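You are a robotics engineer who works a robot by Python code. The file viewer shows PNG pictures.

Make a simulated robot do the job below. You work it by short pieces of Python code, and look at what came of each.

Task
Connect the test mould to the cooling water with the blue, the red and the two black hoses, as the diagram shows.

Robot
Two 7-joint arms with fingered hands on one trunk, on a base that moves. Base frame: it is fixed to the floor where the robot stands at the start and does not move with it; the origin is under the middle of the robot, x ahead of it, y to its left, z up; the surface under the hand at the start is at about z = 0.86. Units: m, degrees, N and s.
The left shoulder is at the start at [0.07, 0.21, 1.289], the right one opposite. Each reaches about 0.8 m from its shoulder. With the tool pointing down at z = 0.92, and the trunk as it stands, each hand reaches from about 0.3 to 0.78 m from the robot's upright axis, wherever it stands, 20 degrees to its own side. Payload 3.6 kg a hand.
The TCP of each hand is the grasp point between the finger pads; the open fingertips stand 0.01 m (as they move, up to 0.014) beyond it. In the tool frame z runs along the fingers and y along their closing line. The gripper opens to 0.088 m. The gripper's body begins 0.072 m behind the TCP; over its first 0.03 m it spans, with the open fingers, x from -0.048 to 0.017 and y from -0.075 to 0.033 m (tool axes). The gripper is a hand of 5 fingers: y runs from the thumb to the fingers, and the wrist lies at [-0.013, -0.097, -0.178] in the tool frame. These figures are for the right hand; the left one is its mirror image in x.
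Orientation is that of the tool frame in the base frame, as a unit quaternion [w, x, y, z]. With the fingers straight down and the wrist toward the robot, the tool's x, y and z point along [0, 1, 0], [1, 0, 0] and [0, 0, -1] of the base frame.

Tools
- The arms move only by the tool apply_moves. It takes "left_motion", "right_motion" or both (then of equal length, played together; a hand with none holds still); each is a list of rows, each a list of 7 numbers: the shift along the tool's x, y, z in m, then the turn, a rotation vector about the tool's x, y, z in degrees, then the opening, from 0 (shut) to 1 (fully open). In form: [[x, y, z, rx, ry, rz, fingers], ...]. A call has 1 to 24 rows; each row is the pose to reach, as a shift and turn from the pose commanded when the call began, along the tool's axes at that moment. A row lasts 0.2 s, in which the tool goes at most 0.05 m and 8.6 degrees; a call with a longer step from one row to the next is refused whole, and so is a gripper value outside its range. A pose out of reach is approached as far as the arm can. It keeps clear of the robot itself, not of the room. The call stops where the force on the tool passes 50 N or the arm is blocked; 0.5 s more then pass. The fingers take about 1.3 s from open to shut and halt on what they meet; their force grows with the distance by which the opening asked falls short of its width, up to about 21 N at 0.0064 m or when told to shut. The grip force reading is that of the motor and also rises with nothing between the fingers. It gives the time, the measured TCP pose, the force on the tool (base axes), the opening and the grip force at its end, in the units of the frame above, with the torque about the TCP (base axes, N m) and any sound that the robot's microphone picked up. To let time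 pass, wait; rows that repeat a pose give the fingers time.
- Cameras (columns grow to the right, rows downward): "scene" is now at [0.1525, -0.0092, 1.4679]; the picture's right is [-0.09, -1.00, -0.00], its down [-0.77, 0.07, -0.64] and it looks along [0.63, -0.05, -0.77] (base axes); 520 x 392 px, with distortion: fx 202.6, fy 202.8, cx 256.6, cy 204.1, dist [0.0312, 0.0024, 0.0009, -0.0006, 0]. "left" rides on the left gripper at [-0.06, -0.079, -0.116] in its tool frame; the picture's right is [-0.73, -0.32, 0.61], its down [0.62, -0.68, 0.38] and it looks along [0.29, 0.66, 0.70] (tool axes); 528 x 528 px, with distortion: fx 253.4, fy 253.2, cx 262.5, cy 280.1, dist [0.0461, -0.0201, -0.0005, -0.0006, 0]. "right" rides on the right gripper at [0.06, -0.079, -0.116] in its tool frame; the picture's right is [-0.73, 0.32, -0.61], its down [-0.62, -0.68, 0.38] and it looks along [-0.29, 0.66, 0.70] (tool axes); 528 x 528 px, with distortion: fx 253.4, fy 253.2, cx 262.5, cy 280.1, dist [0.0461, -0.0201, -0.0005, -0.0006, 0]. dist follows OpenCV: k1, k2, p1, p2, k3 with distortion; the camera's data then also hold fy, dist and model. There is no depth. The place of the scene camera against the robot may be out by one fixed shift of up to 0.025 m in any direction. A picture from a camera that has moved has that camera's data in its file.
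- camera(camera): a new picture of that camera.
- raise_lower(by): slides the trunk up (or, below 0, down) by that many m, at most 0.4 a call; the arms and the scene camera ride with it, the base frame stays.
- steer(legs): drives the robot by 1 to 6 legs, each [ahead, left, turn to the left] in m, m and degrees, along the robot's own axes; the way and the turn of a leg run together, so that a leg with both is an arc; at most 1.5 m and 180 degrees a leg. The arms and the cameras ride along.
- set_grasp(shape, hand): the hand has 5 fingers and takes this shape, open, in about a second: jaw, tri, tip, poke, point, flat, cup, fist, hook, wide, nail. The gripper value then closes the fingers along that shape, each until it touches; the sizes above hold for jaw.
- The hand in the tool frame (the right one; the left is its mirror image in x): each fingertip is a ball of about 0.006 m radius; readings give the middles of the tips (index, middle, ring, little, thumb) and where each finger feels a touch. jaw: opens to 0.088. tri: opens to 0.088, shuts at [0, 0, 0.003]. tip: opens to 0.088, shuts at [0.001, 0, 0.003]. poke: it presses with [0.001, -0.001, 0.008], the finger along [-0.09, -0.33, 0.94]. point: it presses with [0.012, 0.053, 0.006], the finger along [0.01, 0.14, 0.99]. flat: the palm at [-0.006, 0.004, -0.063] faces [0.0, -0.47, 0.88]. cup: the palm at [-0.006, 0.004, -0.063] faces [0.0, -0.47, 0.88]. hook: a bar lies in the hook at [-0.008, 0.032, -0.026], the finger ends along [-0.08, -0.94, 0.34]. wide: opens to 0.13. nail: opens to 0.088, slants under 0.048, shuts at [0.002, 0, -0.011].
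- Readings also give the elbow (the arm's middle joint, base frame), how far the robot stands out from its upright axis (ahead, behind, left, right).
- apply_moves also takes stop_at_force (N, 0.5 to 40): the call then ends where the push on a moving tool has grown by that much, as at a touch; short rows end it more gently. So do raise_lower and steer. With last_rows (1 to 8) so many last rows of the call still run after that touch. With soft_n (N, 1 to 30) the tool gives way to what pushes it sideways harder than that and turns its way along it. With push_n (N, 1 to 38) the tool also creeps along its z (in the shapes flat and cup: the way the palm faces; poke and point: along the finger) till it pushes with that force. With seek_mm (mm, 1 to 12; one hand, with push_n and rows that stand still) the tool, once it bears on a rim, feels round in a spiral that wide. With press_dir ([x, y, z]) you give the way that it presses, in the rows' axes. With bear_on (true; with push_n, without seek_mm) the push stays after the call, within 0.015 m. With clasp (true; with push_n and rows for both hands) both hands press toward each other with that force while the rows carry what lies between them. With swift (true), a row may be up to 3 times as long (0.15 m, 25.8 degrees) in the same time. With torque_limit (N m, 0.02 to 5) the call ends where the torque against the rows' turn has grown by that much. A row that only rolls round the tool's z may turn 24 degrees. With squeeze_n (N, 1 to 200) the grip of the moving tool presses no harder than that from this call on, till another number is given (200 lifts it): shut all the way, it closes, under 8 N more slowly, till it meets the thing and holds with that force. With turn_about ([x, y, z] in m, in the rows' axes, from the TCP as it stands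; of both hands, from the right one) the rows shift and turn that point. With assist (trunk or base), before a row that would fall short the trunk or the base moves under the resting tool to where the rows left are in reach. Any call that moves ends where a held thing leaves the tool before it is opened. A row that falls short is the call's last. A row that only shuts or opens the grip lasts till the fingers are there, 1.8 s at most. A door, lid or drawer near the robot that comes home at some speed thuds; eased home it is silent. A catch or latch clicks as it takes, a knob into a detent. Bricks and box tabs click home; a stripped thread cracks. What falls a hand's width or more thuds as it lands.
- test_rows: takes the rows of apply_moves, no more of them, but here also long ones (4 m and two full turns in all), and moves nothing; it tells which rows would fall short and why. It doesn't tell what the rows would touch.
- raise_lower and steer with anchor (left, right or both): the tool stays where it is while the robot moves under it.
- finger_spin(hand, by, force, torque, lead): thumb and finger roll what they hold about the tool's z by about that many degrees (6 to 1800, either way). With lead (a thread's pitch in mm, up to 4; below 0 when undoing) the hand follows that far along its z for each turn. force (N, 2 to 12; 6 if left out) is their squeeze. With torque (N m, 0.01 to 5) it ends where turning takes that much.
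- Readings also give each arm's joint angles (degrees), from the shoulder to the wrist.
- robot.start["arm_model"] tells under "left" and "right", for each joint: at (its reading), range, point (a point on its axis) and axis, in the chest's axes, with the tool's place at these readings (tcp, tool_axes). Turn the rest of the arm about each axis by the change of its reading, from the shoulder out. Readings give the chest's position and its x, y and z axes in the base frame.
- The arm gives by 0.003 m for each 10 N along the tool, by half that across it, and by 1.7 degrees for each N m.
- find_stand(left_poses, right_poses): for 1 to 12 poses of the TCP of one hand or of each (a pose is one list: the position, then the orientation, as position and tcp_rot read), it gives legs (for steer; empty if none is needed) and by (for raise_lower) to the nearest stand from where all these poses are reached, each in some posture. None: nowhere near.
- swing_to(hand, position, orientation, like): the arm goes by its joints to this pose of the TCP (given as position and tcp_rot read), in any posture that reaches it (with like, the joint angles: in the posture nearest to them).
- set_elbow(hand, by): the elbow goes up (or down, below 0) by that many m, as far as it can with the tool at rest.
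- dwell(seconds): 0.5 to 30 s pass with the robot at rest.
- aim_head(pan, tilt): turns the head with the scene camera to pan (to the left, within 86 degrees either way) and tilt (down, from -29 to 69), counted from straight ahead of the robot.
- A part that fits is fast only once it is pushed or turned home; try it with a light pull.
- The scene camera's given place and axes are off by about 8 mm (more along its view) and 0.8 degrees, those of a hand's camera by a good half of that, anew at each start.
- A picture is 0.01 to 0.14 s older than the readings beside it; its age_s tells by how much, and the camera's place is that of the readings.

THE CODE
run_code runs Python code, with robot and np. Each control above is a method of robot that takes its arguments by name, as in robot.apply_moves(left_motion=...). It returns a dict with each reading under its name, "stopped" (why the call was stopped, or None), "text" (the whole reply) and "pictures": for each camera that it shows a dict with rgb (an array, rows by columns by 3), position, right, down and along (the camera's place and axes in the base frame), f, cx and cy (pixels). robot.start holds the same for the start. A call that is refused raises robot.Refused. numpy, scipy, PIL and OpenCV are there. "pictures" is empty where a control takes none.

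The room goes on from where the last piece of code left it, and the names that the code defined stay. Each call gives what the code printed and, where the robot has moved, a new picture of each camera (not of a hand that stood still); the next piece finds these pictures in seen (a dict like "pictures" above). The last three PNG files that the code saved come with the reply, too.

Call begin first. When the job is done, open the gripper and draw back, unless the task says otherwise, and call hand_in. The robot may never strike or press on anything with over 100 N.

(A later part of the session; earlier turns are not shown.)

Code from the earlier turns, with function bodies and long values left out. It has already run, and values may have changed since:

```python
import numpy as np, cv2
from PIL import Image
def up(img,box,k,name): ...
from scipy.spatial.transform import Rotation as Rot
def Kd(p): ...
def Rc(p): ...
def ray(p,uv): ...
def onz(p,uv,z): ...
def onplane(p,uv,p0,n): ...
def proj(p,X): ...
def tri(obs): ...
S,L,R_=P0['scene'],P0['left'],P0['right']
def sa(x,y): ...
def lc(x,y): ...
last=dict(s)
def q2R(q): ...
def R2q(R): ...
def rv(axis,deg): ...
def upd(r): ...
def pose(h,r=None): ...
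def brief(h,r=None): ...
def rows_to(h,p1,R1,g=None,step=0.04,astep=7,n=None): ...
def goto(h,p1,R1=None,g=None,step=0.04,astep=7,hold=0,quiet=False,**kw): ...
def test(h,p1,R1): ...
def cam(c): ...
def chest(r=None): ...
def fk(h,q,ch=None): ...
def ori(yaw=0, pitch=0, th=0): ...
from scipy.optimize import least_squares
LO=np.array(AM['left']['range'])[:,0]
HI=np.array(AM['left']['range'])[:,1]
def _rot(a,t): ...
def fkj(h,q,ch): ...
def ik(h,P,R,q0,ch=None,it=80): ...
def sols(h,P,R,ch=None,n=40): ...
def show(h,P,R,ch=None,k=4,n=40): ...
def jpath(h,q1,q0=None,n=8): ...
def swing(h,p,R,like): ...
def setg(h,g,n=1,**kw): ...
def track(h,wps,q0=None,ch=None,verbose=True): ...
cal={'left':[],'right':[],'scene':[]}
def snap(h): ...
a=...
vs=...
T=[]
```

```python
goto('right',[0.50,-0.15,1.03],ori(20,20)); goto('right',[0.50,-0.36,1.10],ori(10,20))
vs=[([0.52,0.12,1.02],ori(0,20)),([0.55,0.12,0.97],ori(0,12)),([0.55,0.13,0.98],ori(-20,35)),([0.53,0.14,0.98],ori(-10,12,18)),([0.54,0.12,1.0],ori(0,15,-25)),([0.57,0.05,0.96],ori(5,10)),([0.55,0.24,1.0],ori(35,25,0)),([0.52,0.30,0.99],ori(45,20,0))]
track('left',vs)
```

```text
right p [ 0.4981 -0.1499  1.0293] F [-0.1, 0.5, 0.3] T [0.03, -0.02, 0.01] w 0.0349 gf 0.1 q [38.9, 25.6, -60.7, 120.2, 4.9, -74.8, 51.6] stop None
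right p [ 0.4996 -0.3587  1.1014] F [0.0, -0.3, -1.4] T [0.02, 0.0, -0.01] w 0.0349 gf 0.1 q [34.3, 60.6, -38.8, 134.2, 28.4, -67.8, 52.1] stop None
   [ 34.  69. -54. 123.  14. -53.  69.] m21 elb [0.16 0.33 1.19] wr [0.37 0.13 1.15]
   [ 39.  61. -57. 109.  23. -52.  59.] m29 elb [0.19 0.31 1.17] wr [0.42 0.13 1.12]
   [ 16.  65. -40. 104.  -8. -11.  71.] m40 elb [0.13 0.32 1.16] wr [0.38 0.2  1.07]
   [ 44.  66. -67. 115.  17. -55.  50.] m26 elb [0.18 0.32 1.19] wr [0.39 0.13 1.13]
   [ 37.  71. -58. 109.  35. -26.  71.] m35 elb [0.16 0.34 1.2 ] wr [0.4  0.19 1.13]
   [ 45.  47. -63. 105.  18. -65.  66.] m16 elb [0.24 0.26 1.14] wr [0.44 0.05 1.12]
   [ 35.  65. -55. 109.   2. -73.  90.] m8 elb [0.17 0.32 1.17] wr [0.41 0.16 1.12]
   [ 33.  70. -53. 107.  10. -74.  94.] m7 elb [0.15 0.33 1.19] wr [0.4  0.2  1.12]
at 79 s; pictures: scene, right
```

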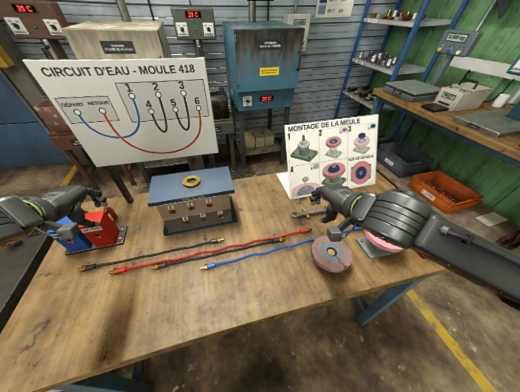

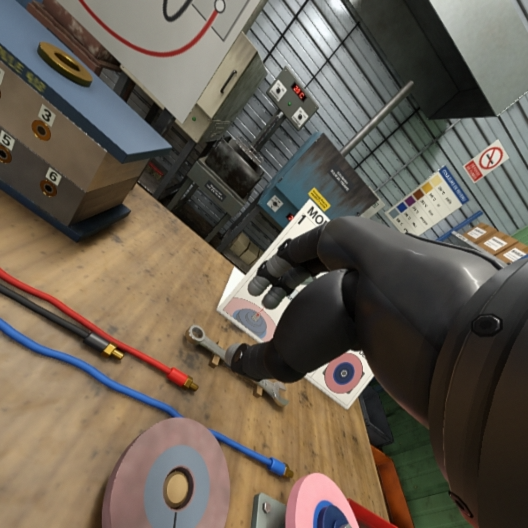

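```python
vs=vs[:6]+[([0.52,0.22,1.02],ori(20,25,0)),([0.50,0.36,0.98],ori(35,25,0)),([0.51,0.40,0.98],ori(15,15,0)),([0.50,0.40,1.0],ori(20,20,-20))]
track('left',vs[6:])
T=[]
for p,R in vs:
    r=goto('left',p,R); print('   elbow',r['left_elbow'])
    if r['stopped'] or r['left_elbow'][1]>0.385: break
    T.append(snap('left')['rgb'])
def mosaic(T,name,cols=3):
    T=list(T)
    while len(T)%cols: T.append(np.zeros_like(T[0]))
    Image.fromarray(np.vstack([np.hstack(T[i:i+cols]) for i in range(0,len(T),cols)])).save(name)
mosaic(T[:6],'a.png'); 
if len(T)>6: mosaic(T[6:],'b.png',2)
```

```text
[ 29.  76. -52. 120.   3. -59.  88.] m22 elb [0.13 0.34 1.21] wr [0.36 0.18 1.14]
   [ 22.  82. -52. 104.   0. -51. 102.] m30 elb [0.11 0.35 1.24] wr [0.36 0.28 1.1 ]
   [ 29.  85. -55.  88.  41. -19.  54.] m56 elb [0.11 0.36 1.25] wr [0.37 0.38 1.13]
  no ik [0.5 0.4 1. ]
left p [0.5181 0.118  1.0223] F [0.2, 0.4, 0.3] T [-0.03, 0.01, 0.02] w 0.0348 gf 0.1 q [34.0, 69.9, -53.8, 123.8, 14.1, -53.5, 69.4] stop None
  !! err 0.0036 0.3 None
   elbow [0.1566, 0.3301, 1.1932]
left p [0.5506 0.1192 0.9704] F [-0.1, -0.1, 0.4] T [-0.01, 0.03, 0.0] w 0.0348 gf 0.2 q [37.7, 61.3, -56.8, 109.6, 23.3, -51.2, 59.5] stop None
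   elbow [0.1883, 0.3097, 1.1691]
left p [0.5483 0.1281 0.9799] F [-0.4, 0.5, -0.3] T [0.01, 0.01, -0.04] w 0.0348 gf 0.0 q [14.4, 65.4, -39.4, 105.5, -9.5, -11.4, 72.0] stop None
   elbow [0.1284, 0.3254, 1.1585]
left p [0.5302 0.1398 0.9794] F [0.3, 0.0, -0.5] T [-0.02, 0.02, -0.01] w 0.0348 gf 0.1 q [40.7, 66.0, -62.8, 116.0, 16.3, -55.1, 48.4] stop None
   elbow [0.1752, 0.3207, 1.1869]
left p [0.5397 0.1215 1.0003] F [0.0, 0.8, -0.4] T [-0.01, 0.0, -0.04] w 0.0348 gf 0.1 q [32.9, 71.3, -53.1, 109.8, 35.8, -27.2, 69.9] stop None
   elbow [0.1502, 0.3343, 1.1979]
left p [0.5714 0.0495 0.9613] F [-0.2, 0.7, 0.4] T [-0.02, -0.02, 0.01] w 0.0348 gf 0.1 q [43.6, 47.5, -61.4, 105.7, 17.8, -65.2, 65.1] stop None
   elbow [0.2377, 0.2573, 1.135]
left p [0.5192 0.2207 1.0195] F [-0.3, 0.1, 0.1] T [0.01, 0.01, 0.01] w 0.0348 gf 0.2 q [29.7, 76.5, -53.3, 120.4, 2.7, -59.5, 89.2] stop None
   elbow [0.1344, 0.3449, 1.2184]
left p [0.4993 0.3573 0.9789] F [0.9, 0.4, 0.0] T [0.0, 0.0, 0.02] w 0.0348 gf 0.1 q [22.3, 82.4, -52.5, 105.1, -0.4, -51.5, 103.1] stop None
   elbow [0.1091, 0.3526, 1.237]
left p [0.511  0.4001 0.9824] F [0.5, 0.2, 0.2] T [0.03, 0.0, 0.01] w 0.0348 gf 0.1 q [30.2, 85.7, -56.0, 88.1, 40.9, -18.5, 55.0] stop None
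   elbow [0.1106, 0.3583, 1.2612]
left p [0.5019 0.4004 1.001 ] F [-0.1, 0.2, 0.6] T [0.01, -0.01, 0.0] w 0.0348 gf 0.1 q [26.6, 91.0, -58.8, 88.1, -10.6, -3.9, 128.4] stop None
   elbow [0.0912, 0.3576, 1.2788]
at 100 s; pictures: scene, left, a.png, b.png
```

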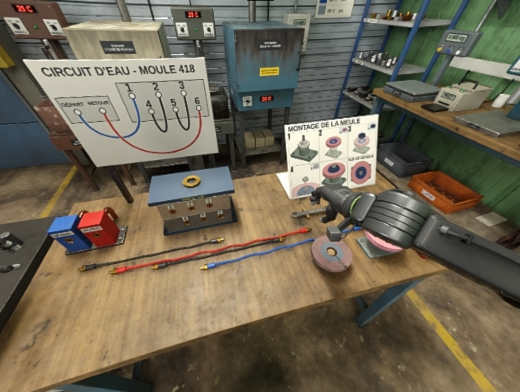

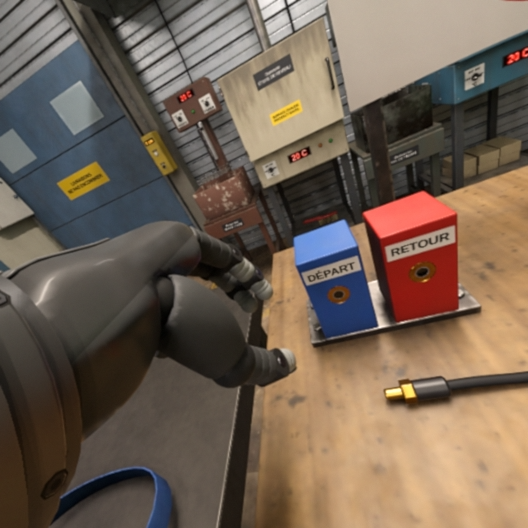

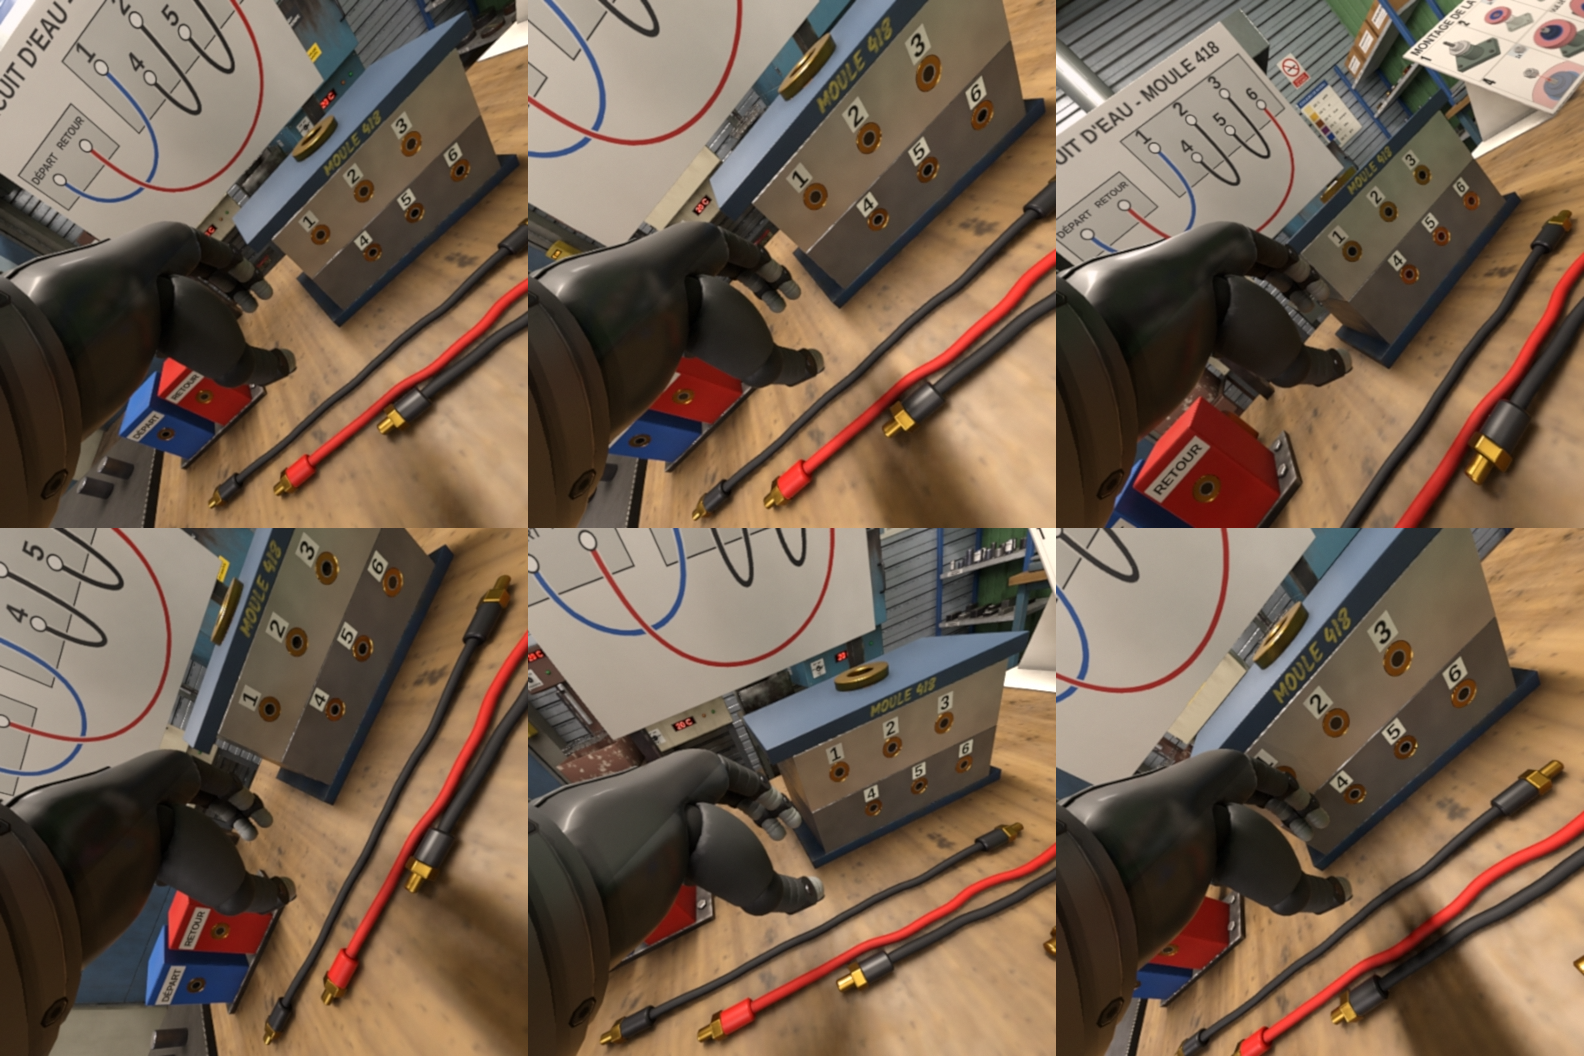

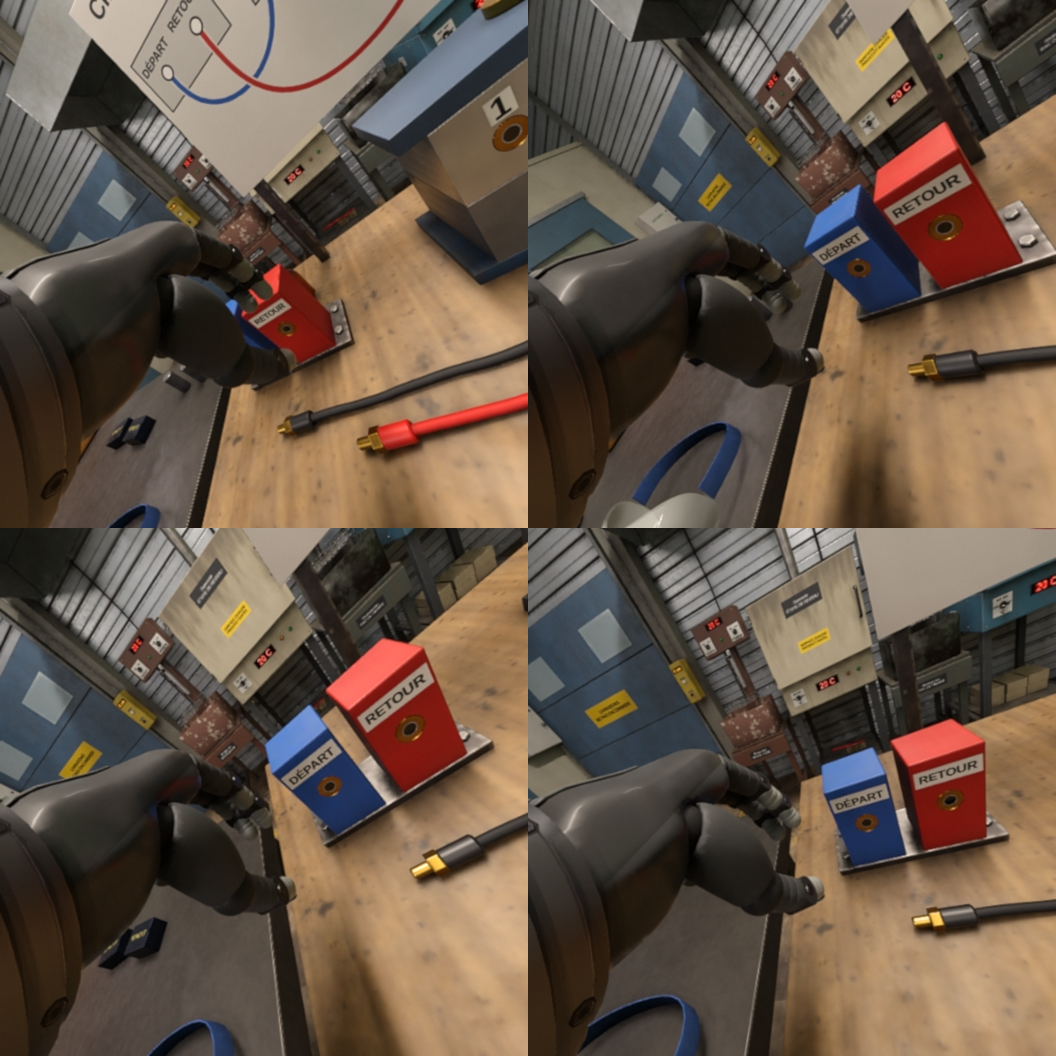

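```python
obsR={4:((0,0),{'1':(271,229),'R':(196,152),'D':(178,128),'d1':(453,123),'d2':(489,150),'d4':(440,160),'d5':(475,187),'dD':(376,94),'dR':(396,112)}),
5:((528,0),{'1':(727,173),'2':(761,211),'4':(713,230),'5':(744,266),'6':(776,301),'R':(576,58),'D':(540,18),'d1':(895,28),'d2':(928,62),'d3':(961,97),'d4':(886,73),'d5':(917,107),'d6':(948,141)}),
6:((1056,0),{'1':(1241,216),'2':(1272,247),'4':(1224,270),'5':(1255,303),'R':(1112,150),'D':(1077,120),'d1':(1381,124),'d2':(1410,145),'d3':(1446,171),'d4':(1378,154),'d5':(1408,175),'d6':(1440,198),'dD':(1313,97),'dR':(1335,113)}),
7:((1584,0),{'1':(1830,93),'2':(1851,151),'3':(1872,204),'4':(1794,154),'5':(1815,203),'6':(1835,248),'d2':(2084,46),'d4':(2039,39),'d5':(2052,92),'d6':(2065,143),'d3':(2098,100)}),
8:((0,528),{'1':(146,714),'2':(193,734),'3':(240,753),'4':(166,770),'5':(207,787)}),
9:((528,528),{'1':(712,601),'2':(771,666),'3':(820,720),'4':(707,695),'5':(755,741)}),
10:((1056,528),{'1':(1300,722),'4':(1281,786),'R':(1081,561),'d4':(1470,565),'d2':(1523,552),'d3':(1556,601),'d5':(1504,610),'d6':(1536,653)}),
3:((0,0),{'1':(421,486),'4':(367,518)}),2:((0,0),{'3':(348,407),'5':(306,404),'6':(314,447)}),
0:((0,0),{'1':(149,202),'2':(173,228),'3':(197,256),'4':(141,240),'5':(163,266),'6':(185,293),'R':(46,117),'D':(18,85),'d1':(287,79),'dD':(224,37),'dR':(245,61),'d6':(329,170)})}
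obsL={0:((0,0),{'1':(321,234),'2':(364,191),'3':(412,144),'4':(372,252),'5':(415,213),'6':(460,169),'R':(205,396),'D':(166,434),'d1':(101,68),'d2':(136,20),'d4':(150,77),'d5':(185,33),'dD':(59,179),'dR':(86,146)}),
1:((528,0),{'1':(815,196),'2':(868,138),'3':(928,73),'4':(877,219),'5':(927,169),'6':(982,115),'R':(682,396),'D':(641,440)}),
2:((1056,0),{'1':(1352,251),'2':(1388,211),'3':(1422,175),'4':(1409,274),'5':(1442,236),'6':(1471,200),'R':(1207,488),'d1':(1155,148),'d2':(1191,120),'d3':(1225,94),'d4':(1197,158),'d5':(1230,130),'d6':(1262,105),'dD':(1087,234),'dR':(1124,205)}),
3:((0,528),{'1':(270,708),'2':(297,641),'3':(326,568),'4':(336,709),'5':(363,648),'6':(393,581),'R':(220,931),'D':(196,985),'d4':(39,624),'d5':(55,563)}),
4:((528,528),{'1':(839,771),'2':(892,747),'3':(944,722),'4':(873,807),'5':(919,785),'6':(964,764),'dR':(587,540)}),
5:((1056,528),{'2':(1336,723),'3':(1398,659),'4':(1356,793),'5':(1405,747),'6':(1464,693)}),
6:((0,0),{'R':(287,328),'dD':(167,73),'dR':(196,26)}),7:((528,0),{'R':(945,228),'D':(858,267)}),8:((0,528),{'R':(411,728),'D':(330,787)}),9:((528,528),{'R':(951,800),'D':(867,823)})}
OBS=[]
for h,ob in (('right',obsR),('left',obsL)):
    for i,(o,d) in ob.items():
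        for k,uv in d.items(): OBS.append([h,i,k,np.array(uv,float)-o-0.5])
CORR={'left':np.zeros(6),'right':np.zeros(6),'scene':np.zeros(6)}
def cor(p,c=None):
    if p.get('corrected'): return p
    c=CORR[p['cam']] if c is None else c
    R=Rc(p); q=dict(p); q['position']=p['position']+R@c[:3]; R2=R@Rot.from_rotvec(c[3:6]).as_matrix()
    q['right'],q['down'],q['along']=R2.T; q['corrected']=True; return q
def BA(OBS,X0,pv=0.0005,pa=0.001,sig=0.4):
    names=sorted(X0); views=sorted({(o[0],o[1]) for o in OBS})
    byv={v:[o for o in OBS if (o[0],o[1])==v] for v in views}
    def f(x):
        C={'right':x[:6],'left':x[6:12]}; X=dict(zip(names,x[12:12+3*len(names)].reshape(-1,3))); D=x[12+3*len(names):].reshape(-1,6)
        res=[]
        for j,v in enumerate(views):
            p=cor(cal[v[0]][v[1]],C[v[0]]+D[j])
            res.append((np.atleast_2d(proj(p,[X[o[2]] for o in byv[v]]))-np.array([o[3] for o in byv[v]])).ravel()/sig)
        res.append((D/np.array([pv]*3+[pa]*3)).ravel()); res.append(x[:12]/np.array(([0.005]*3+[0.008]*3)*2))
        return np.concatenate(res)
    x0=np.r_[CORR['right'],CORR['left'],np.array([X0[n] for n in names]).ravel(),np.zeros(6*len(views))]
    r=least_squares(f,x0,loss='soft_l1',x_scale=0.001)
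    x=r.x; CORR['right']=x[:6];CORR['left']=x[6:12]
    X=dict(zip(names,x[12:12+3*len(names)].reshape(-1,3))); D=x[12+3*len(names):].reshape(-1,6)
    cov=np.linalg.inv(r.jac.T@r.jac); sd=np.sqrt(np.diag(cov))
    print('rms px',np.sqrt(np.mean((r.fun[:2*len(OBS)]*sig)**2)),'view dev',D.std(0)); print(CORR); print('sd',sd[:15])
    return X,dict(zip(views,D))
X0={k:tri([(cal[o[0]][o[1]],o[3]) for o in OBS if o[2]==k])[0] for k in {o[2] for o in OBS}}
X,DV=BA(OBS,X0,sig=0.6)
for k in sorted(X): print(k,X[k],X0[k])
```

```text
rms px 1.2861653130431505 view dev [0.0002 0.0003 0.0002 0.0004 0.0004 0.0003]
{'left': array([ 0.0013,  0.0029, -0.0053,  0.0002, -0.0004,  0.0054]), 'right': array([ 0.0022,  0.0035, -0.0046, -0.0094,  0.0087,  0.0023]), 'scene': array([0., 0., 0., 0., 0., 0.])}
sd [0.0009 0.0011 0.0007 0.0023 0.0021 0.0014 0.0009 0.0009 0.0008 0.0023 0.0024 0.0016 0.0008 0.0008 0.0008]
1 [0.6494 0.0614 0.9762] [0.6422 0.063  0.9795]
2 [0.6586 0.0025 0.9763] [0.6547 0.0062 0.9796]
3 [ 0.6689 -0.0568  0.9762] [ 0.6645 -0.0511  0.9796]
4 [0.6543 0.0319 0.9121] [0.6481 0.0342 0.9177]
5 [ 0.6638 -0.0273  0.9121] [ 0.6581 -0.0228  0.9176]
6 [ 0.6726 -0.0862  0.9129] [ 0.6676 -0.08    0.9179]
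D [0.5981 0.3725 0.9295] [0.5958 0.3728 0.9291]
R [0.6104 0.298  0.9296] [0.6112 0.2994 0.93  ]
d1 [0.8503 0.1335 1.2655] [0.8348 0.1339 1.2586]
d2 [0.8643 0.0619 1.2669] [0.8483 0.065  1.2576]
d3 [ 0.8774 -0.01    1.267 ] [ 0.8704 -0.0045  1.2609]
d4 [0.8561 0.0973 1.2196] [0.839  0.0984 1.2117]
d5 [0.8681 0.0264 1.2201] [0.8524 0.0308 1.2128]
d6 [ 0.8776 -0.0454  1.219 ] [ 0.869  -0.0377  1.2141]
dD [0.8254 0.2874 1.231 ] [0.8078 0.2807 1.2247]
dR [0.8349 0.2246 1.2304] [0.8188 0.2213 1.2245]
at 100 s; pictures: none, as the robot has not moved
```

```python
def ortho(p,c,ax,ay,hw,hh,res):
    xs=np.arange(-hw,hw+1e-9,res);ys=np.arange(-hh,hh+1e-9,res)
    G=np.array(c)[None,None]+xs[None,:,None]*np.array(ax)+ys[:,None,None]*np.array(ay)
    K,d=Kd(p); Xc=(G.reshape(-1,3)-p['position'])@Rc(p)
    x=Xc[:,0]/Xc[:,2];y=Xc[:,1]/Xc[:,2];r2=x*x+y*y;k=1+d[0]*r2+d[1]*r2*r2+d[4]*r2**3
    xd=x*k+2*d[2]*x*y+d[3]*(r2+2*x*x);yd=y*k+d[2]*(r2+2*y*y)+2*d[3]*x*y
    u=K[0,0]*xd+K[0,2];v=K[1,1]*yd+K[1,2]; bad=(Xc[:,2]<=0)|(r2>2.6); u[bad]=-99
    sh=G.shape[:2]
    return cv2.remap(p['rgb'],u.reshape(sh).astype(np.float32),v.reshape(sh).astype(np.float32),cv2.INTER_CUBIC)
YAW=9.3
U=np.array([np.cos(np.radians(YAW)),np.sin(np.radians(YAW)),0]);V=np.array([-U[1],U[0],0]);Z=np.array([0,0,1.])
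T=[]
for o in OBS:
    if o[2][0]=='d': continue
    p=cor(cal[o[0]][o[1]],CORR[o[0]]+DV[(o[0],o[1])])
    t=ortho(p,X[o[2]],-V,-Z,0.015,0.015,0.00025).copy()
    cv2.putText(t,o[0][0]+str(o[1])+':'+o[2],(1,12),0,0.4,(255,255,255),1); T.append(t)
mosaic(T,'a.png',12)
for o in OBS:
    p=cor(cal[o[0]][o[1]],CORR[o[0]]+DV[(o[0],o[1])]); e=proj(p,X[o[2]])-o[3]
    if np.linalg.norm(e)>2: print(o,e)
```

```text
['right', 4, 'D', array([177.5, 127.5])] [4.4441 1.4648]
['right', 6, 'R', array([ 55.5, 149.5])] [  2.346 -12.341]
['right', 6, 'D', array([ 20.5, 119.5])] [10.9517 -9.8841]
['right', 6, 'd3', array([389.5, 170.5])] [-3.7823 -3.4786]
['right', 7, 'd4', array([454.5,  38.5])] [-2.0742  0.1255]
['right', 0, '3', array([196.5, 255.5])] [-2.3976 -0.301 ]
['right', 0, '6', array([184.5, 292.5])] [-0.1814 -2.2556]
at 100 s; pictures: a.png
```

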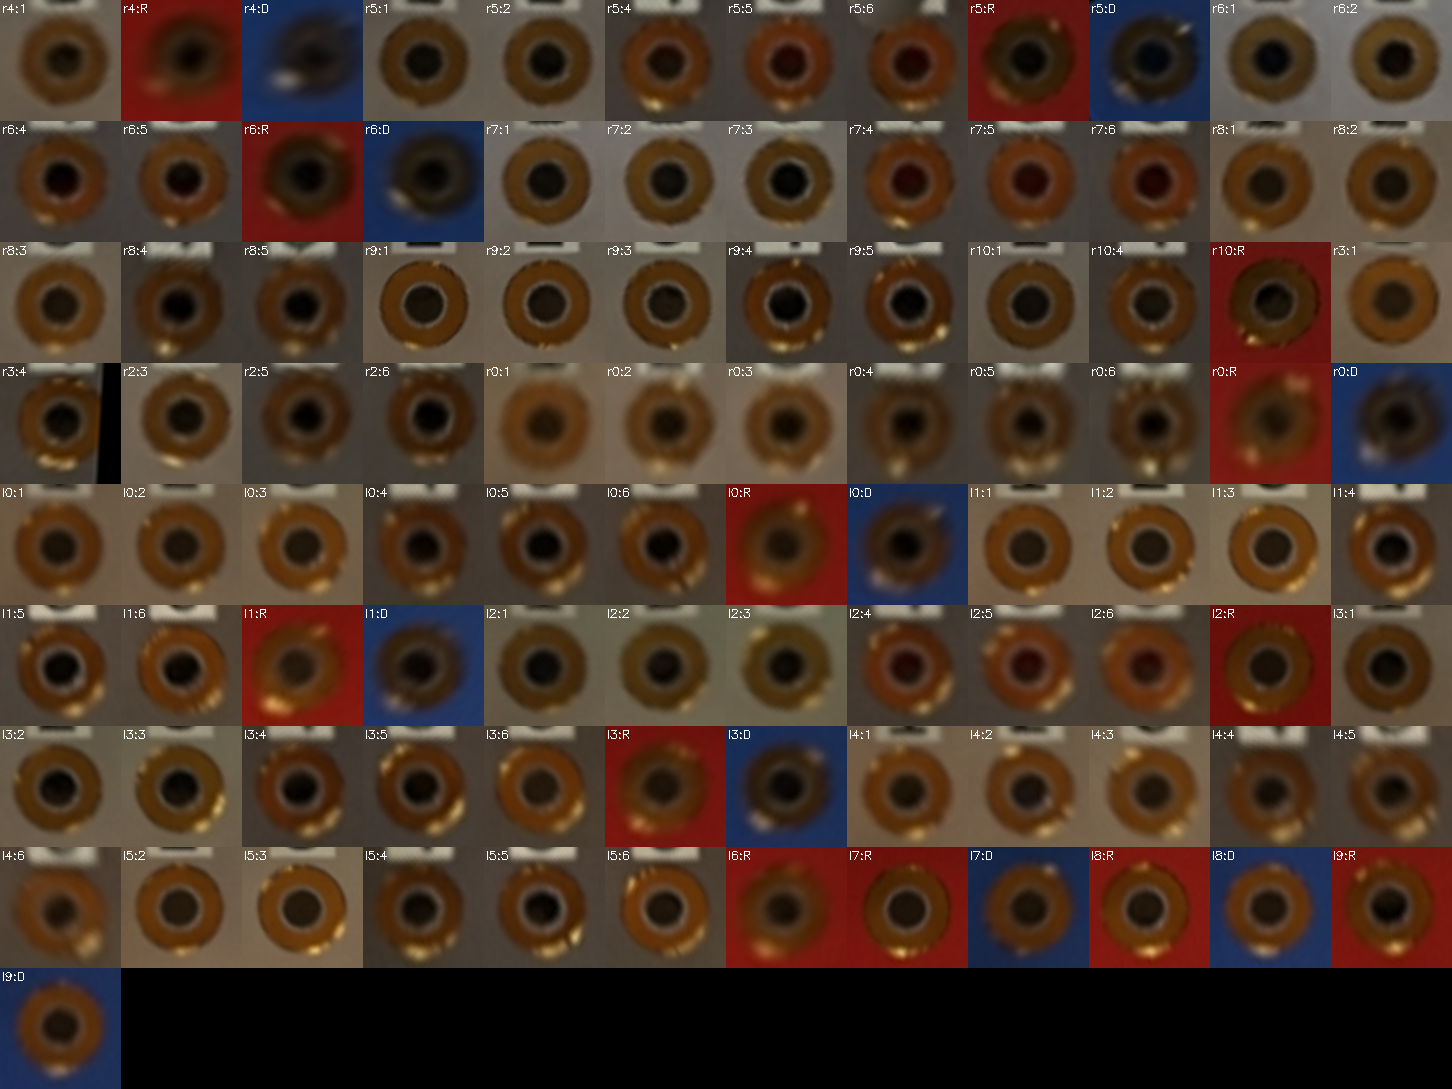

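```python
def refine(p,c,dark=True,r1=0.0042,r2=0.0065,search=0.003):
    res=r1/17; hw=r2+search+2*res
    t=ortho(p,c,-V,-Z,hw,hw,res).astype(np.float32); g=t.mean(2); g=np.minimum(g,np.percentile(g,85)) if dark else g
    n=int(r2/res)+1; yy,xx=np.mgrid[-n:n+1,-n:n+1]; rr=np.hypot(xx,yy)*res
    a=(rr<r1).astype(np.float32);b=((rr>r1)&(rr<r2)).astype(np.float32); k=b/b.sum()-a/a.sum()
    m=cv2.matchTemplate(g,k*(1 if dark else -1),cv2.TM_CCORR); m=cv2.GaussianBlur(m,(0,0),1)
    j,i=np.unravel_index(m.argmax(),m.shape)
    return c-V*((i+n)*res-hw)-Z*((j+n)*res-hw)
for it in range(2):
    for o in OBS:
        p=cor(cal[o[0]][o[1]],CORR[o[0]]+DV[(o[0],o[1])])
        c=refine(p,X[o[2]],False,0.008,0.0115,0.007) if o[2][0]=='d' else refine(p,X[o[2]])
        o[3]=proj(p,c)
    X,DV=BA(OBS,X,sig=0.3)
for k in sorted(X): print(k,X[k])
Pm=np.array([X[k] for k in '123456']); d=np.linalg.svd(Pm[:,:2]-Pm[:,:2].mean(0))[2][0]; print('yaw',np.degrees(np.arctan2(-d[0],d[1]))%180, np.degrees(np.arctan2(-(X['D']-X['R'])[0],(X['D']-X['R'])[1])))
print([np.linalg.norm(X[a]-X[b]).round(4) for a,b in ['12','23','45','56','DR']]); print({k:(round(X[k]@U,4),round(X[k]@V,4)) for k in '123456DR'})
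```

```text
rms px 0.5246079412884666 view dev [0.0002 0.0004 0.0006 0.0004 0.001  0.001 ]
{'left': array([-0.0001,  0.0024, -0.0056,  0.0013,  0.0008,  0.0052]), 'right': array([ 0.0019,  0.0024, -0.005 , -0.0076,  0.0093,  0.0013]), 'scene': array([0., 0., 0., 0., 0., 0.])}
sd [0.0008 0.0009 0.0006 0.0017 0.0014 0.0012 0.0008 0.0008 0.0007 0.0017 0.0018 0.0014 0.0006 0.0007 0.0008]
rms px 0.600245031034003 view dev [0.0002 0.0004 0.0006 0.0004 0.0012 0.0013]
{'left': array([ 0.0001,  0.0021, -0.0056,  0.0003,  0.0002,  0.0054]), 'right': array([ 0.0018,  0.0025, -0.005 , -0.0073,  0.0094,  0.0014]), 'scene': array([0., 0., 0., 0., 0., 0.])}
sd [0.0008 0.0009 0.0006 0.0017 0.0014 0.0012 0.0008 0.0008 0.0007 0.0017 0.0017 0.0014 0.0006 0.0007 0.0008]
1 [0.6488 0.0623 0.9772]
2 [0.6587 0.0032 0.9772]
3 [ 0.6682 -0.056   0.9773]
4 [0.6536 0.0326 0.9133]
5 [ 0.6635 -0.0265  0.9133]
6 [ 0.6733 -0.0856  0.9133]
D [0.598  0.3729 0.9309]
R [0.6102 0.2989 0.9307]
d1 [0.849  0.1337 1.2696]
d2 [0.861  0.063  1.2698]
d3 [ 0.8735 -0.0082  1.2677]
d4 [0.8529 0.0958 1.2193]
d5 [0.8657 0.0271 1.2233]
d6 [ 0.8779 -0.044   1.2236]
dD [0.8202 0.2851 1.2292]
dR [0.8297 0.2222 1.2294]
yaw 9.388068534203256 9.348295541499388
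[np.float64(0.0599), np.float64(0.06), np.float64(0.06), np.float64(0.0599), np.float64(0.075)]
{'1': (np.float64(0.6503), np.float64(-0.0434)), '2': (np.float64(0.6505), np.float64(-0.1033)), '3': (np.float64(0.6504), np.float64(-0.1633)), '4': (np.float64(0.6503), np.float64(-0.0734)), '5': (np.float64(0.6505), np.float64(-0.1334)), '6': (np.float64(0.6506), np.float64(-0.1933)), 'D': (np.float64(0.6504), np.float64(0.2713)), 'R': (np.float64(0.6505), np.float64(0.1964))}
at 100 s; pictures: none, as the robot has not moved
```

```python
keep=[]
for o in OBS:
    p=cor(cal[o[0]][o[1]],CORR[o[0]]+DV[(o[0],o[1])]); e=np.linalg.norm(proj(p,X[o[2]])-o[3])
    if o[2][0]!='d' : keep.append(o)
X,DV=BA(keep,{k:X[k] for k in '123456DR'},sig=0.25)
YAW=9.37
U=np.array([np.cos(np.radians(YAW)),np.sin(np.radians(YAW)),0]);V=np.array([-U[1],U[0],0]);TB=np.stack([U,V,Z],1)
def W(u,v,z): return TB@np.array([u,v,z],float)
def Tt(p): return np.array(p)@TB
for k in X: print(k,X[k],Tt(X[k]))
T=[]
for h,i in (('right',9),('left',7)):
    p=cor(cal[h][i]); tp,tR=p['tool']; im=cv2.resize(p['rgb'],None,fx=4,fy=4,interpolation=cv2.INTER_CUBIC)
    for f in last[h+'_fingertips']:
        Xf=tp+tR@np.array(f); uv=(proj(p,Xf)+.5)*4-.5; rad=0.006/np.linalg.norm(Xf-p['position'])*253*4
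        cv2.circle(im,tuple(int(round(x)) for x in uv),int(rad),(0,255,0),1)
    T.append(im[950:1600,820:1300])
mosaic(T,'a.png',2)
T=[]
for h,i,c in (('right',9,(0.495,-0.125)),('right',7,(0.495,-0.125)),('right',8,(0.495,-0.125)),('right',3,(0.495,-0.125)),('left',7,(0.585,0.255)),('left',8,(0.585,0.255)),('left',9,(0.585,0.255)),('left',4,(0.585,0.255))):
    p=cor(cal[h][i]); t=ortho(p,W(c[0],c[1],0.866),-V,-U,0.045,0.03,0.00025).copy()
    cv2.drawMarker(t,(180,120),(0,255,0),0,10); T.append(t)
mosaic(T,'b.png',4)
```

```text
rms px 0.08760630860476712 view dev [0.0003 0.0004 0.0003 0.0003 0.0003 0.0003]
{'left': array([ 0.0004,  0.002 , -0.005 , -0.0001,  0.0015,  0.0063]), 'right': array([ 0.0016,  0.0028, -0.0045, -0.0084,  0.0093,  0.0021]), 'scene': array([0., 0., 0., 0., 0., 0.])}
sd [0.0008 0.001  0.0006 0.0019 0.0016 0.0013 0.0009 0.0008 0.0007 0.0023 0.002  0.0014 0.0006 0.0007 0.0007]
1 [0.6491 0.0619 0.9764] [ 0.6505 -0.0446  0.9764]
2 [0.6589 0.0028 0.9764] [ 0.6505 -0.1045  0.9764]
3 [ 0.6683 -0.0564  0.9765] [ 0.6502 -0.1645  0.9765]
4 [0.6538 0.0323 0.9125] [ 0.6504 -0.0746  0.9125]
5 [ 0.6636 -0.0269  0.9125] [ 0.6504 -0.1345  0.9125]
6 [ 0.6733 -0.086   0.9125] [ 0.6503 -0.1945  0.9125]
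D [0.5986 0.3726 0.9302] [0.6513 0.2702 0.9302]
R [0.6107 0.2986 0.9301] [0.6512 0.1952 0.9301]
at 100 s; pictures: a.png, b.png
```

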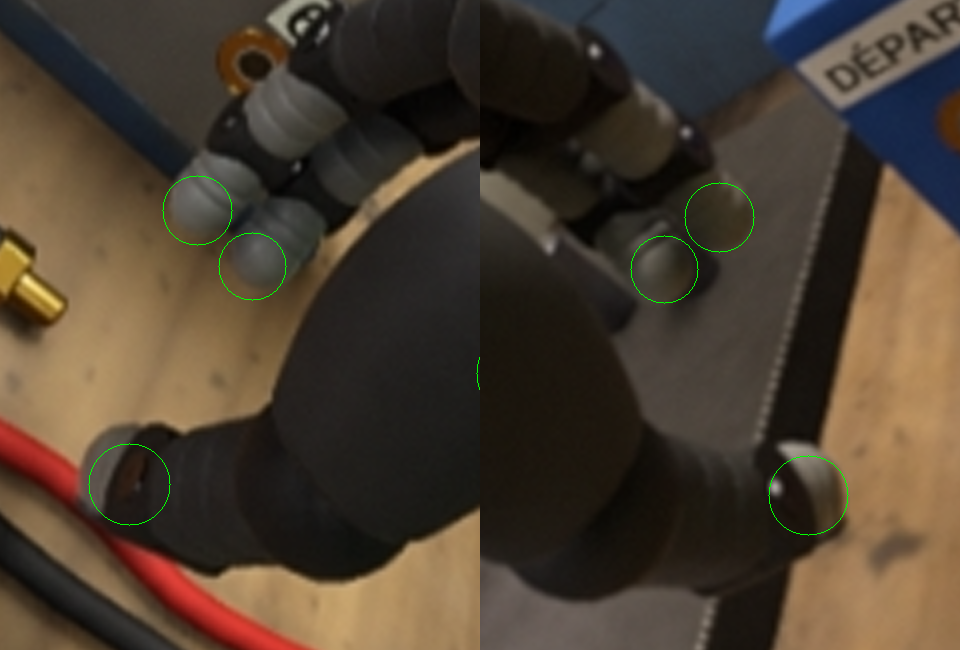

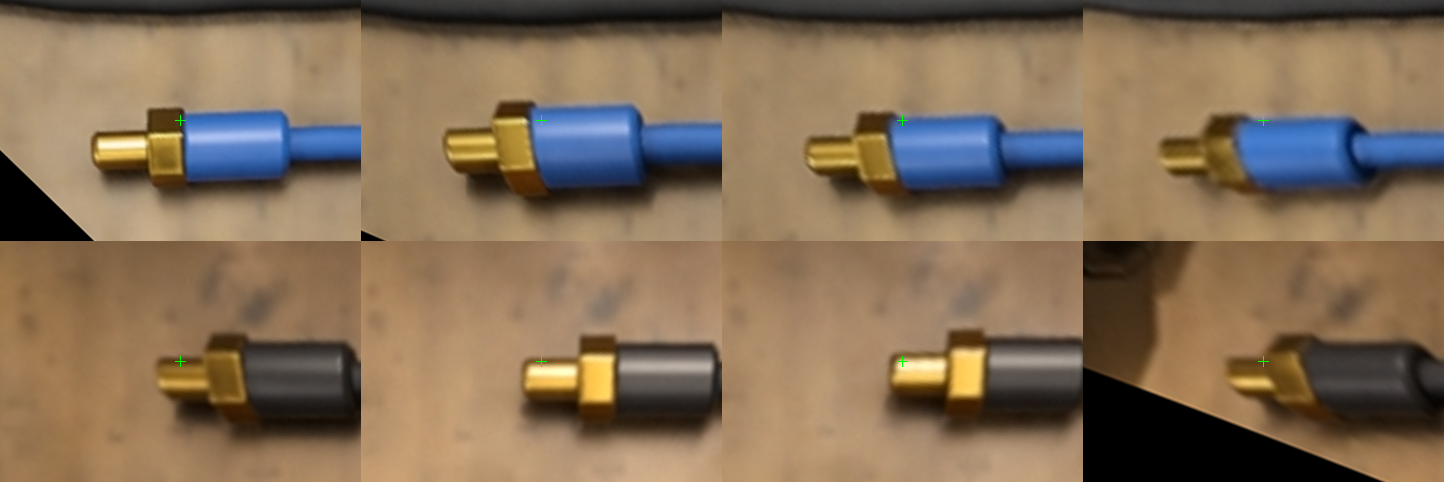

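```python
CR=[cor(p) for p in cal['right']];CL=[cor(p) for p in cal['left']]
for n,ob in {'topFL':[(CR[8],(97,118)),(CL[4],(216,190)),(CL[0],(249,243))],'topFR':[(CR[8],(332,184)),(CL[4],(500,104)),(CL[0],(469,15))],'baseFL':[(CR[9],(80,128)),(CL[1],(311,304)),(CL[0],(339,323))]}.items():
    x,e=tri(ob); print(n,Tt(x),e)
for uv in [(92,233),(150,298),(182,230)]: print('press',Tt(onz(CR[3],uv,0.03)))
def tmap(p,z=0.866,u0=0.25,u1=0.72,v0=-0.75,v1=0.42,res=0.001,grid=0.05):
    t=ortho(p,W((u0+u1)/2,(v0+v1)/2,z),-V,-U,(v1-v0)/2,(u1-u0)/2,res).copy()
    for u in np.arange(np.ceil(u0/grid-1e-6)*grid,u1,grid):
        y=int(round((u1-u)/res)); cv2.putText(t,'%.2f'%u,(0,y+4),0,0.4,(255,255,0),1)
        for v in np.arange(np.ceil(v0/grid-1e-6)*grid,v1,grid):
            cv2.drawMarker(t,(int(round((v1-v)/res)),y),(0,255,255),0,5)
    for v in np.arange(np.ceil(v0/grid-1e-6)*grid,v1,grid): cv2.putText(t,'%.2f'%v,(int(round((v1-v)/res))-16,10),0,0.35,(255,255,0),1)
    return t
Image.fromarray(np.vstack([tmap(cor(dict(cam('scene')))),tmap(CR[0])])).save('a.png')
def chs(u,v,hd,dz):
    return W(u,v,1.289+dz),rv([0,0,1],YAW+hd)
def Rins(h,roll,th):
    return rv(U,roll)@ori(YAW-90,0,th) if h=='right' else rv(U,-roll)@ori(YAW+90,0,-th)
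seeds=[[40,20,-60,90,10,-55,60],[60,20,-80,80,60,-60,130],[30,40,-50,90,30,-50,140],[70,10,-100,70,-100,60,-40]]
def marg(h,P,R,ch,sd=seeds):
    best=(-99,None,None)
    for q0 in sd:
        q,pts=ik(h,P,R,q0,ch,50)
        if q is not None:
            m=np.min(np.minimum(q-LO,HI-q))
            if m>best[0]: best=(m,q,pts)
    return best
for roll in (15,35,55):
  for (u,v,hd,dz) in [(0.12,-0.1,0,-0.05),(0.12,-0.1,0,0.08),(0.12,0.03,0,0),(0.16,0.03,0,0.08),(0.16,-0.1,0,0)]:
    m,q,pts=marg('right',W(0.627,-0.10,0.9125),Rins('right',roll,15),chs(u,v,hd,dz))
    print(roll,u,v,hd,dz,round(m),None if q is None else (np.round(q),np.round(Tt(pts[3]),2)))
```

```text
topFL [0.6556 0.0166 1.0365] [0.0103, 0.0213, 0.0112]
topFR [ 0.639  -0.2395  1.0393] [0.0191, 0.0083, 0.0112]
baseFL [0.6449 0.0097 0.8738] [0.0006, 0.0001, 0.0006]
press [-0.4051  0.4719  0.03  ]
press [0.0196 0.5322 0.03  ]
press [-0.3736  1.0652  0.03  ]
15 0.12 -0.1 0 -0.05 0 (array([  93.,    2., -121.,   84.,  -99.,   81.,    2.]), array([ 0.49, -0.3 ,  1.24]))
15 0.12 -0.1 0 0.08 3 (array([  70.,   -1., -116.,   66., -117.,   78.,   -3.]), array([ 0.47, -0.28,  1.25]))
15 0.12 0.03 0 0 0 (array([  83.,   25., -117.,   95., -118.,   81.,   -3.]), array([ 0.47, -0.29,  1.24]))
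15 0.16 0.03 0 0.08 4 (array([  73.,   23., -120.,   93., -126.,   77.,    4.]), array([ 0.5 , -0.28,  1.27]))
15 0.16 -0.1 0 0 0 (array([  86.,    2., -122.,   88., -106.,   81.,   10.]), array([ 0.53, -0.3 ,  1.26]))
35 0.12 -0.1 0 -0.05 7 (array([  82.,   19., -105.,   95., -112.,   74.,    0.]), array([ 0.48, -0.38,  1.19]))
35 0.12 -0.1 0 0.08 19 (array([  69.,   13., -111.,   78., -121.,   62.,   -2.]), array([ 0.47, -0.35,  1.25]))
35 0.12 0.03 0 0 16 (array([  78.,   38., -109.,  100., -118.,   65.,   -9.]), array([ 0.44, -0.35,  1.23]))
35 0.16 0.03 0 0.08 22 (array([  70.,   36., -114.,   98., -129.,   59.,   -1.]), array([ 0.47, -0.34,  1.27]))
35 0.16 -0.1 0 0 9 (array([  77.,   19., -109.,   99., -119.,   72.,    8.]), array([ 0.52, -0.38,  1.21]))
55 0.12 -0.1 0 -0.05 25 (array([  76.,   31.,  -99.,  100., -113.,   56.,   -4.]), array([ 0.46, -0.44,  1.17]))
55 0.12 -0.1 0 0.08 38 (array([  63.,   24., -104.,   82., -120.,   43.,   -8.]), array([ 0.44, -0.41,  1.23]))
55 0.12 0.03 0 0 34 (array([  70.,   48., -101.,   99., -109.,   47.,  -22.]), array([ 0.4 , -0.39,  1.21]))
55 0.16 0.03 0 0.08 42 (array([  61.,   46., -105.,   96., -121.,   38.,  -16.]), array([ 0.43, -0.38,  1.25]))
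55 0.16 -0.1 0 0 28 (array([  70.,   31., -103.,  103., -123.,   53.,    4.]), array([ 0.49, -0.44,  1.19]))
at 100 s; pictures: a.png
```

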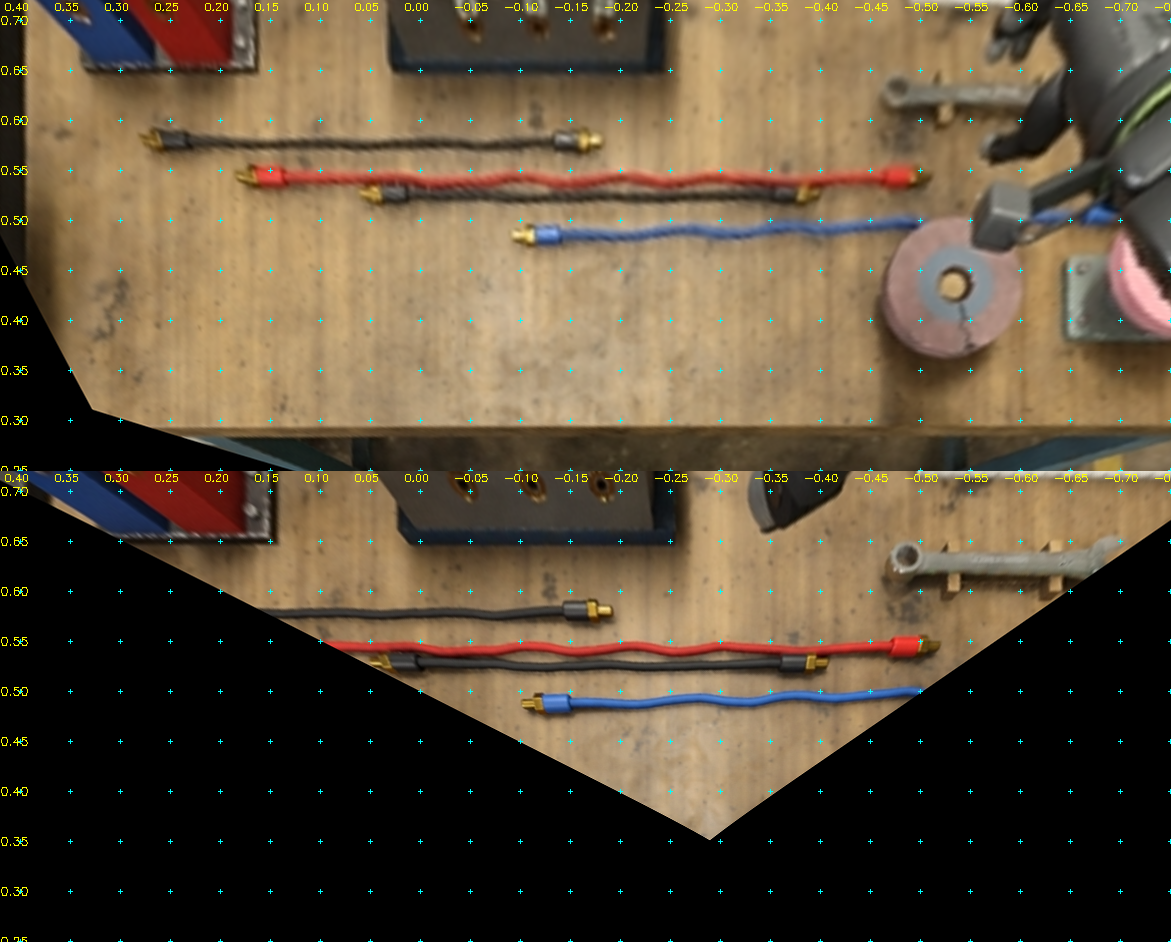

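```python
goto('left',[0.50,0.30,1.03],ori(15,15)); goto('left',[0.50,0.08,1.10],ori(0,15)); setg('left',0.2,3)
goto('right',[0.47,-0.2,1.1],ori(60,20)); goto('right',[0.47,-0.08,1.06],ori(100,45))
p=cor(snap('right')); tp,tR=pose('left')
def gridview(p,c,ax,ay,hw,hh,res,g=0.01):
    t=ortho(p,c,ax,ay,hw,hh,res).copy()
    for a in np.arange(-int(hw/g),int(hw/g)+1):
        for b in np.arange(-int(hh/g),int(hh/g)+1):
            cv2.drawMarker(t,(int(round((a*g+hw)/res)),int(round((b*g+hh)/res))),(0,255,255) if (a or b) else (255,0,0),0,3 if (a%5 or b%5) else 9)
    return t
t=gridview(p,tp-0.05*tR[:,2],tR[:,1],tR[:,2],0.12,0.1,0.0003)
Image.fromarray(cv2.convertScaleAbs(t,alpha=1.8)).save('a.png')
Image.fromarray(np.vstack([gridview(c,W(0.645,-0.12,0.95),-V,-Z,0.17,0.11,0.0005) for c in (CR[8],CL[4])])).save('b.png')
print(last['left_fingertips'])
```

```text
left p [0.4977 0.3008 1.0297] F [0.0, 0.4, -0.6] T [0.02, -0.03, 0.04] w 0.0348 gf 0.1 q [19.2, 90.5, -41.0, 112.5, 27.5, -37.9, 73.9] stop None
left p [0.5017 0.0792 1.0994] F [0.1, 0.2, 0.6] T [0.01, 0.0, 0.0] w 0.0348 gf 0.1 q [38.8, 63.3, -40.8, 132.5, 31.6, -75.4, 57.7] stop None
right p [ 0.4721 -0.2019  1.1   ] F [1.5, 1.0, 0.1] T [0.02, 0.01, 0.03] w 0.0349 gf 0.0 q [50.1, 47.2, -53.1, 122.3, 66.8, -51.1, 3.6] stop None
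right p [ 0.4701 -0.079   1.0601] F [-0.8, -0.3, -0.4] T [0.0, 0.01, -0.02] w 0.0349 gf 0.1 q [42.9, 19.7, -48.9, 83.3, 118.1, -59.8, -73.7] stop None
[[-0.0072, 0.0148, 0.0047], [0.0073, 0.0152, 0.0031], [0.0215, -0.0058, -0.0472], [0.0314, -0.0075, -0.0516], [-0.0007, -0.0155, 0.0016]]
at 110 s; pictures: scene, right, left, a.png, b.png
```

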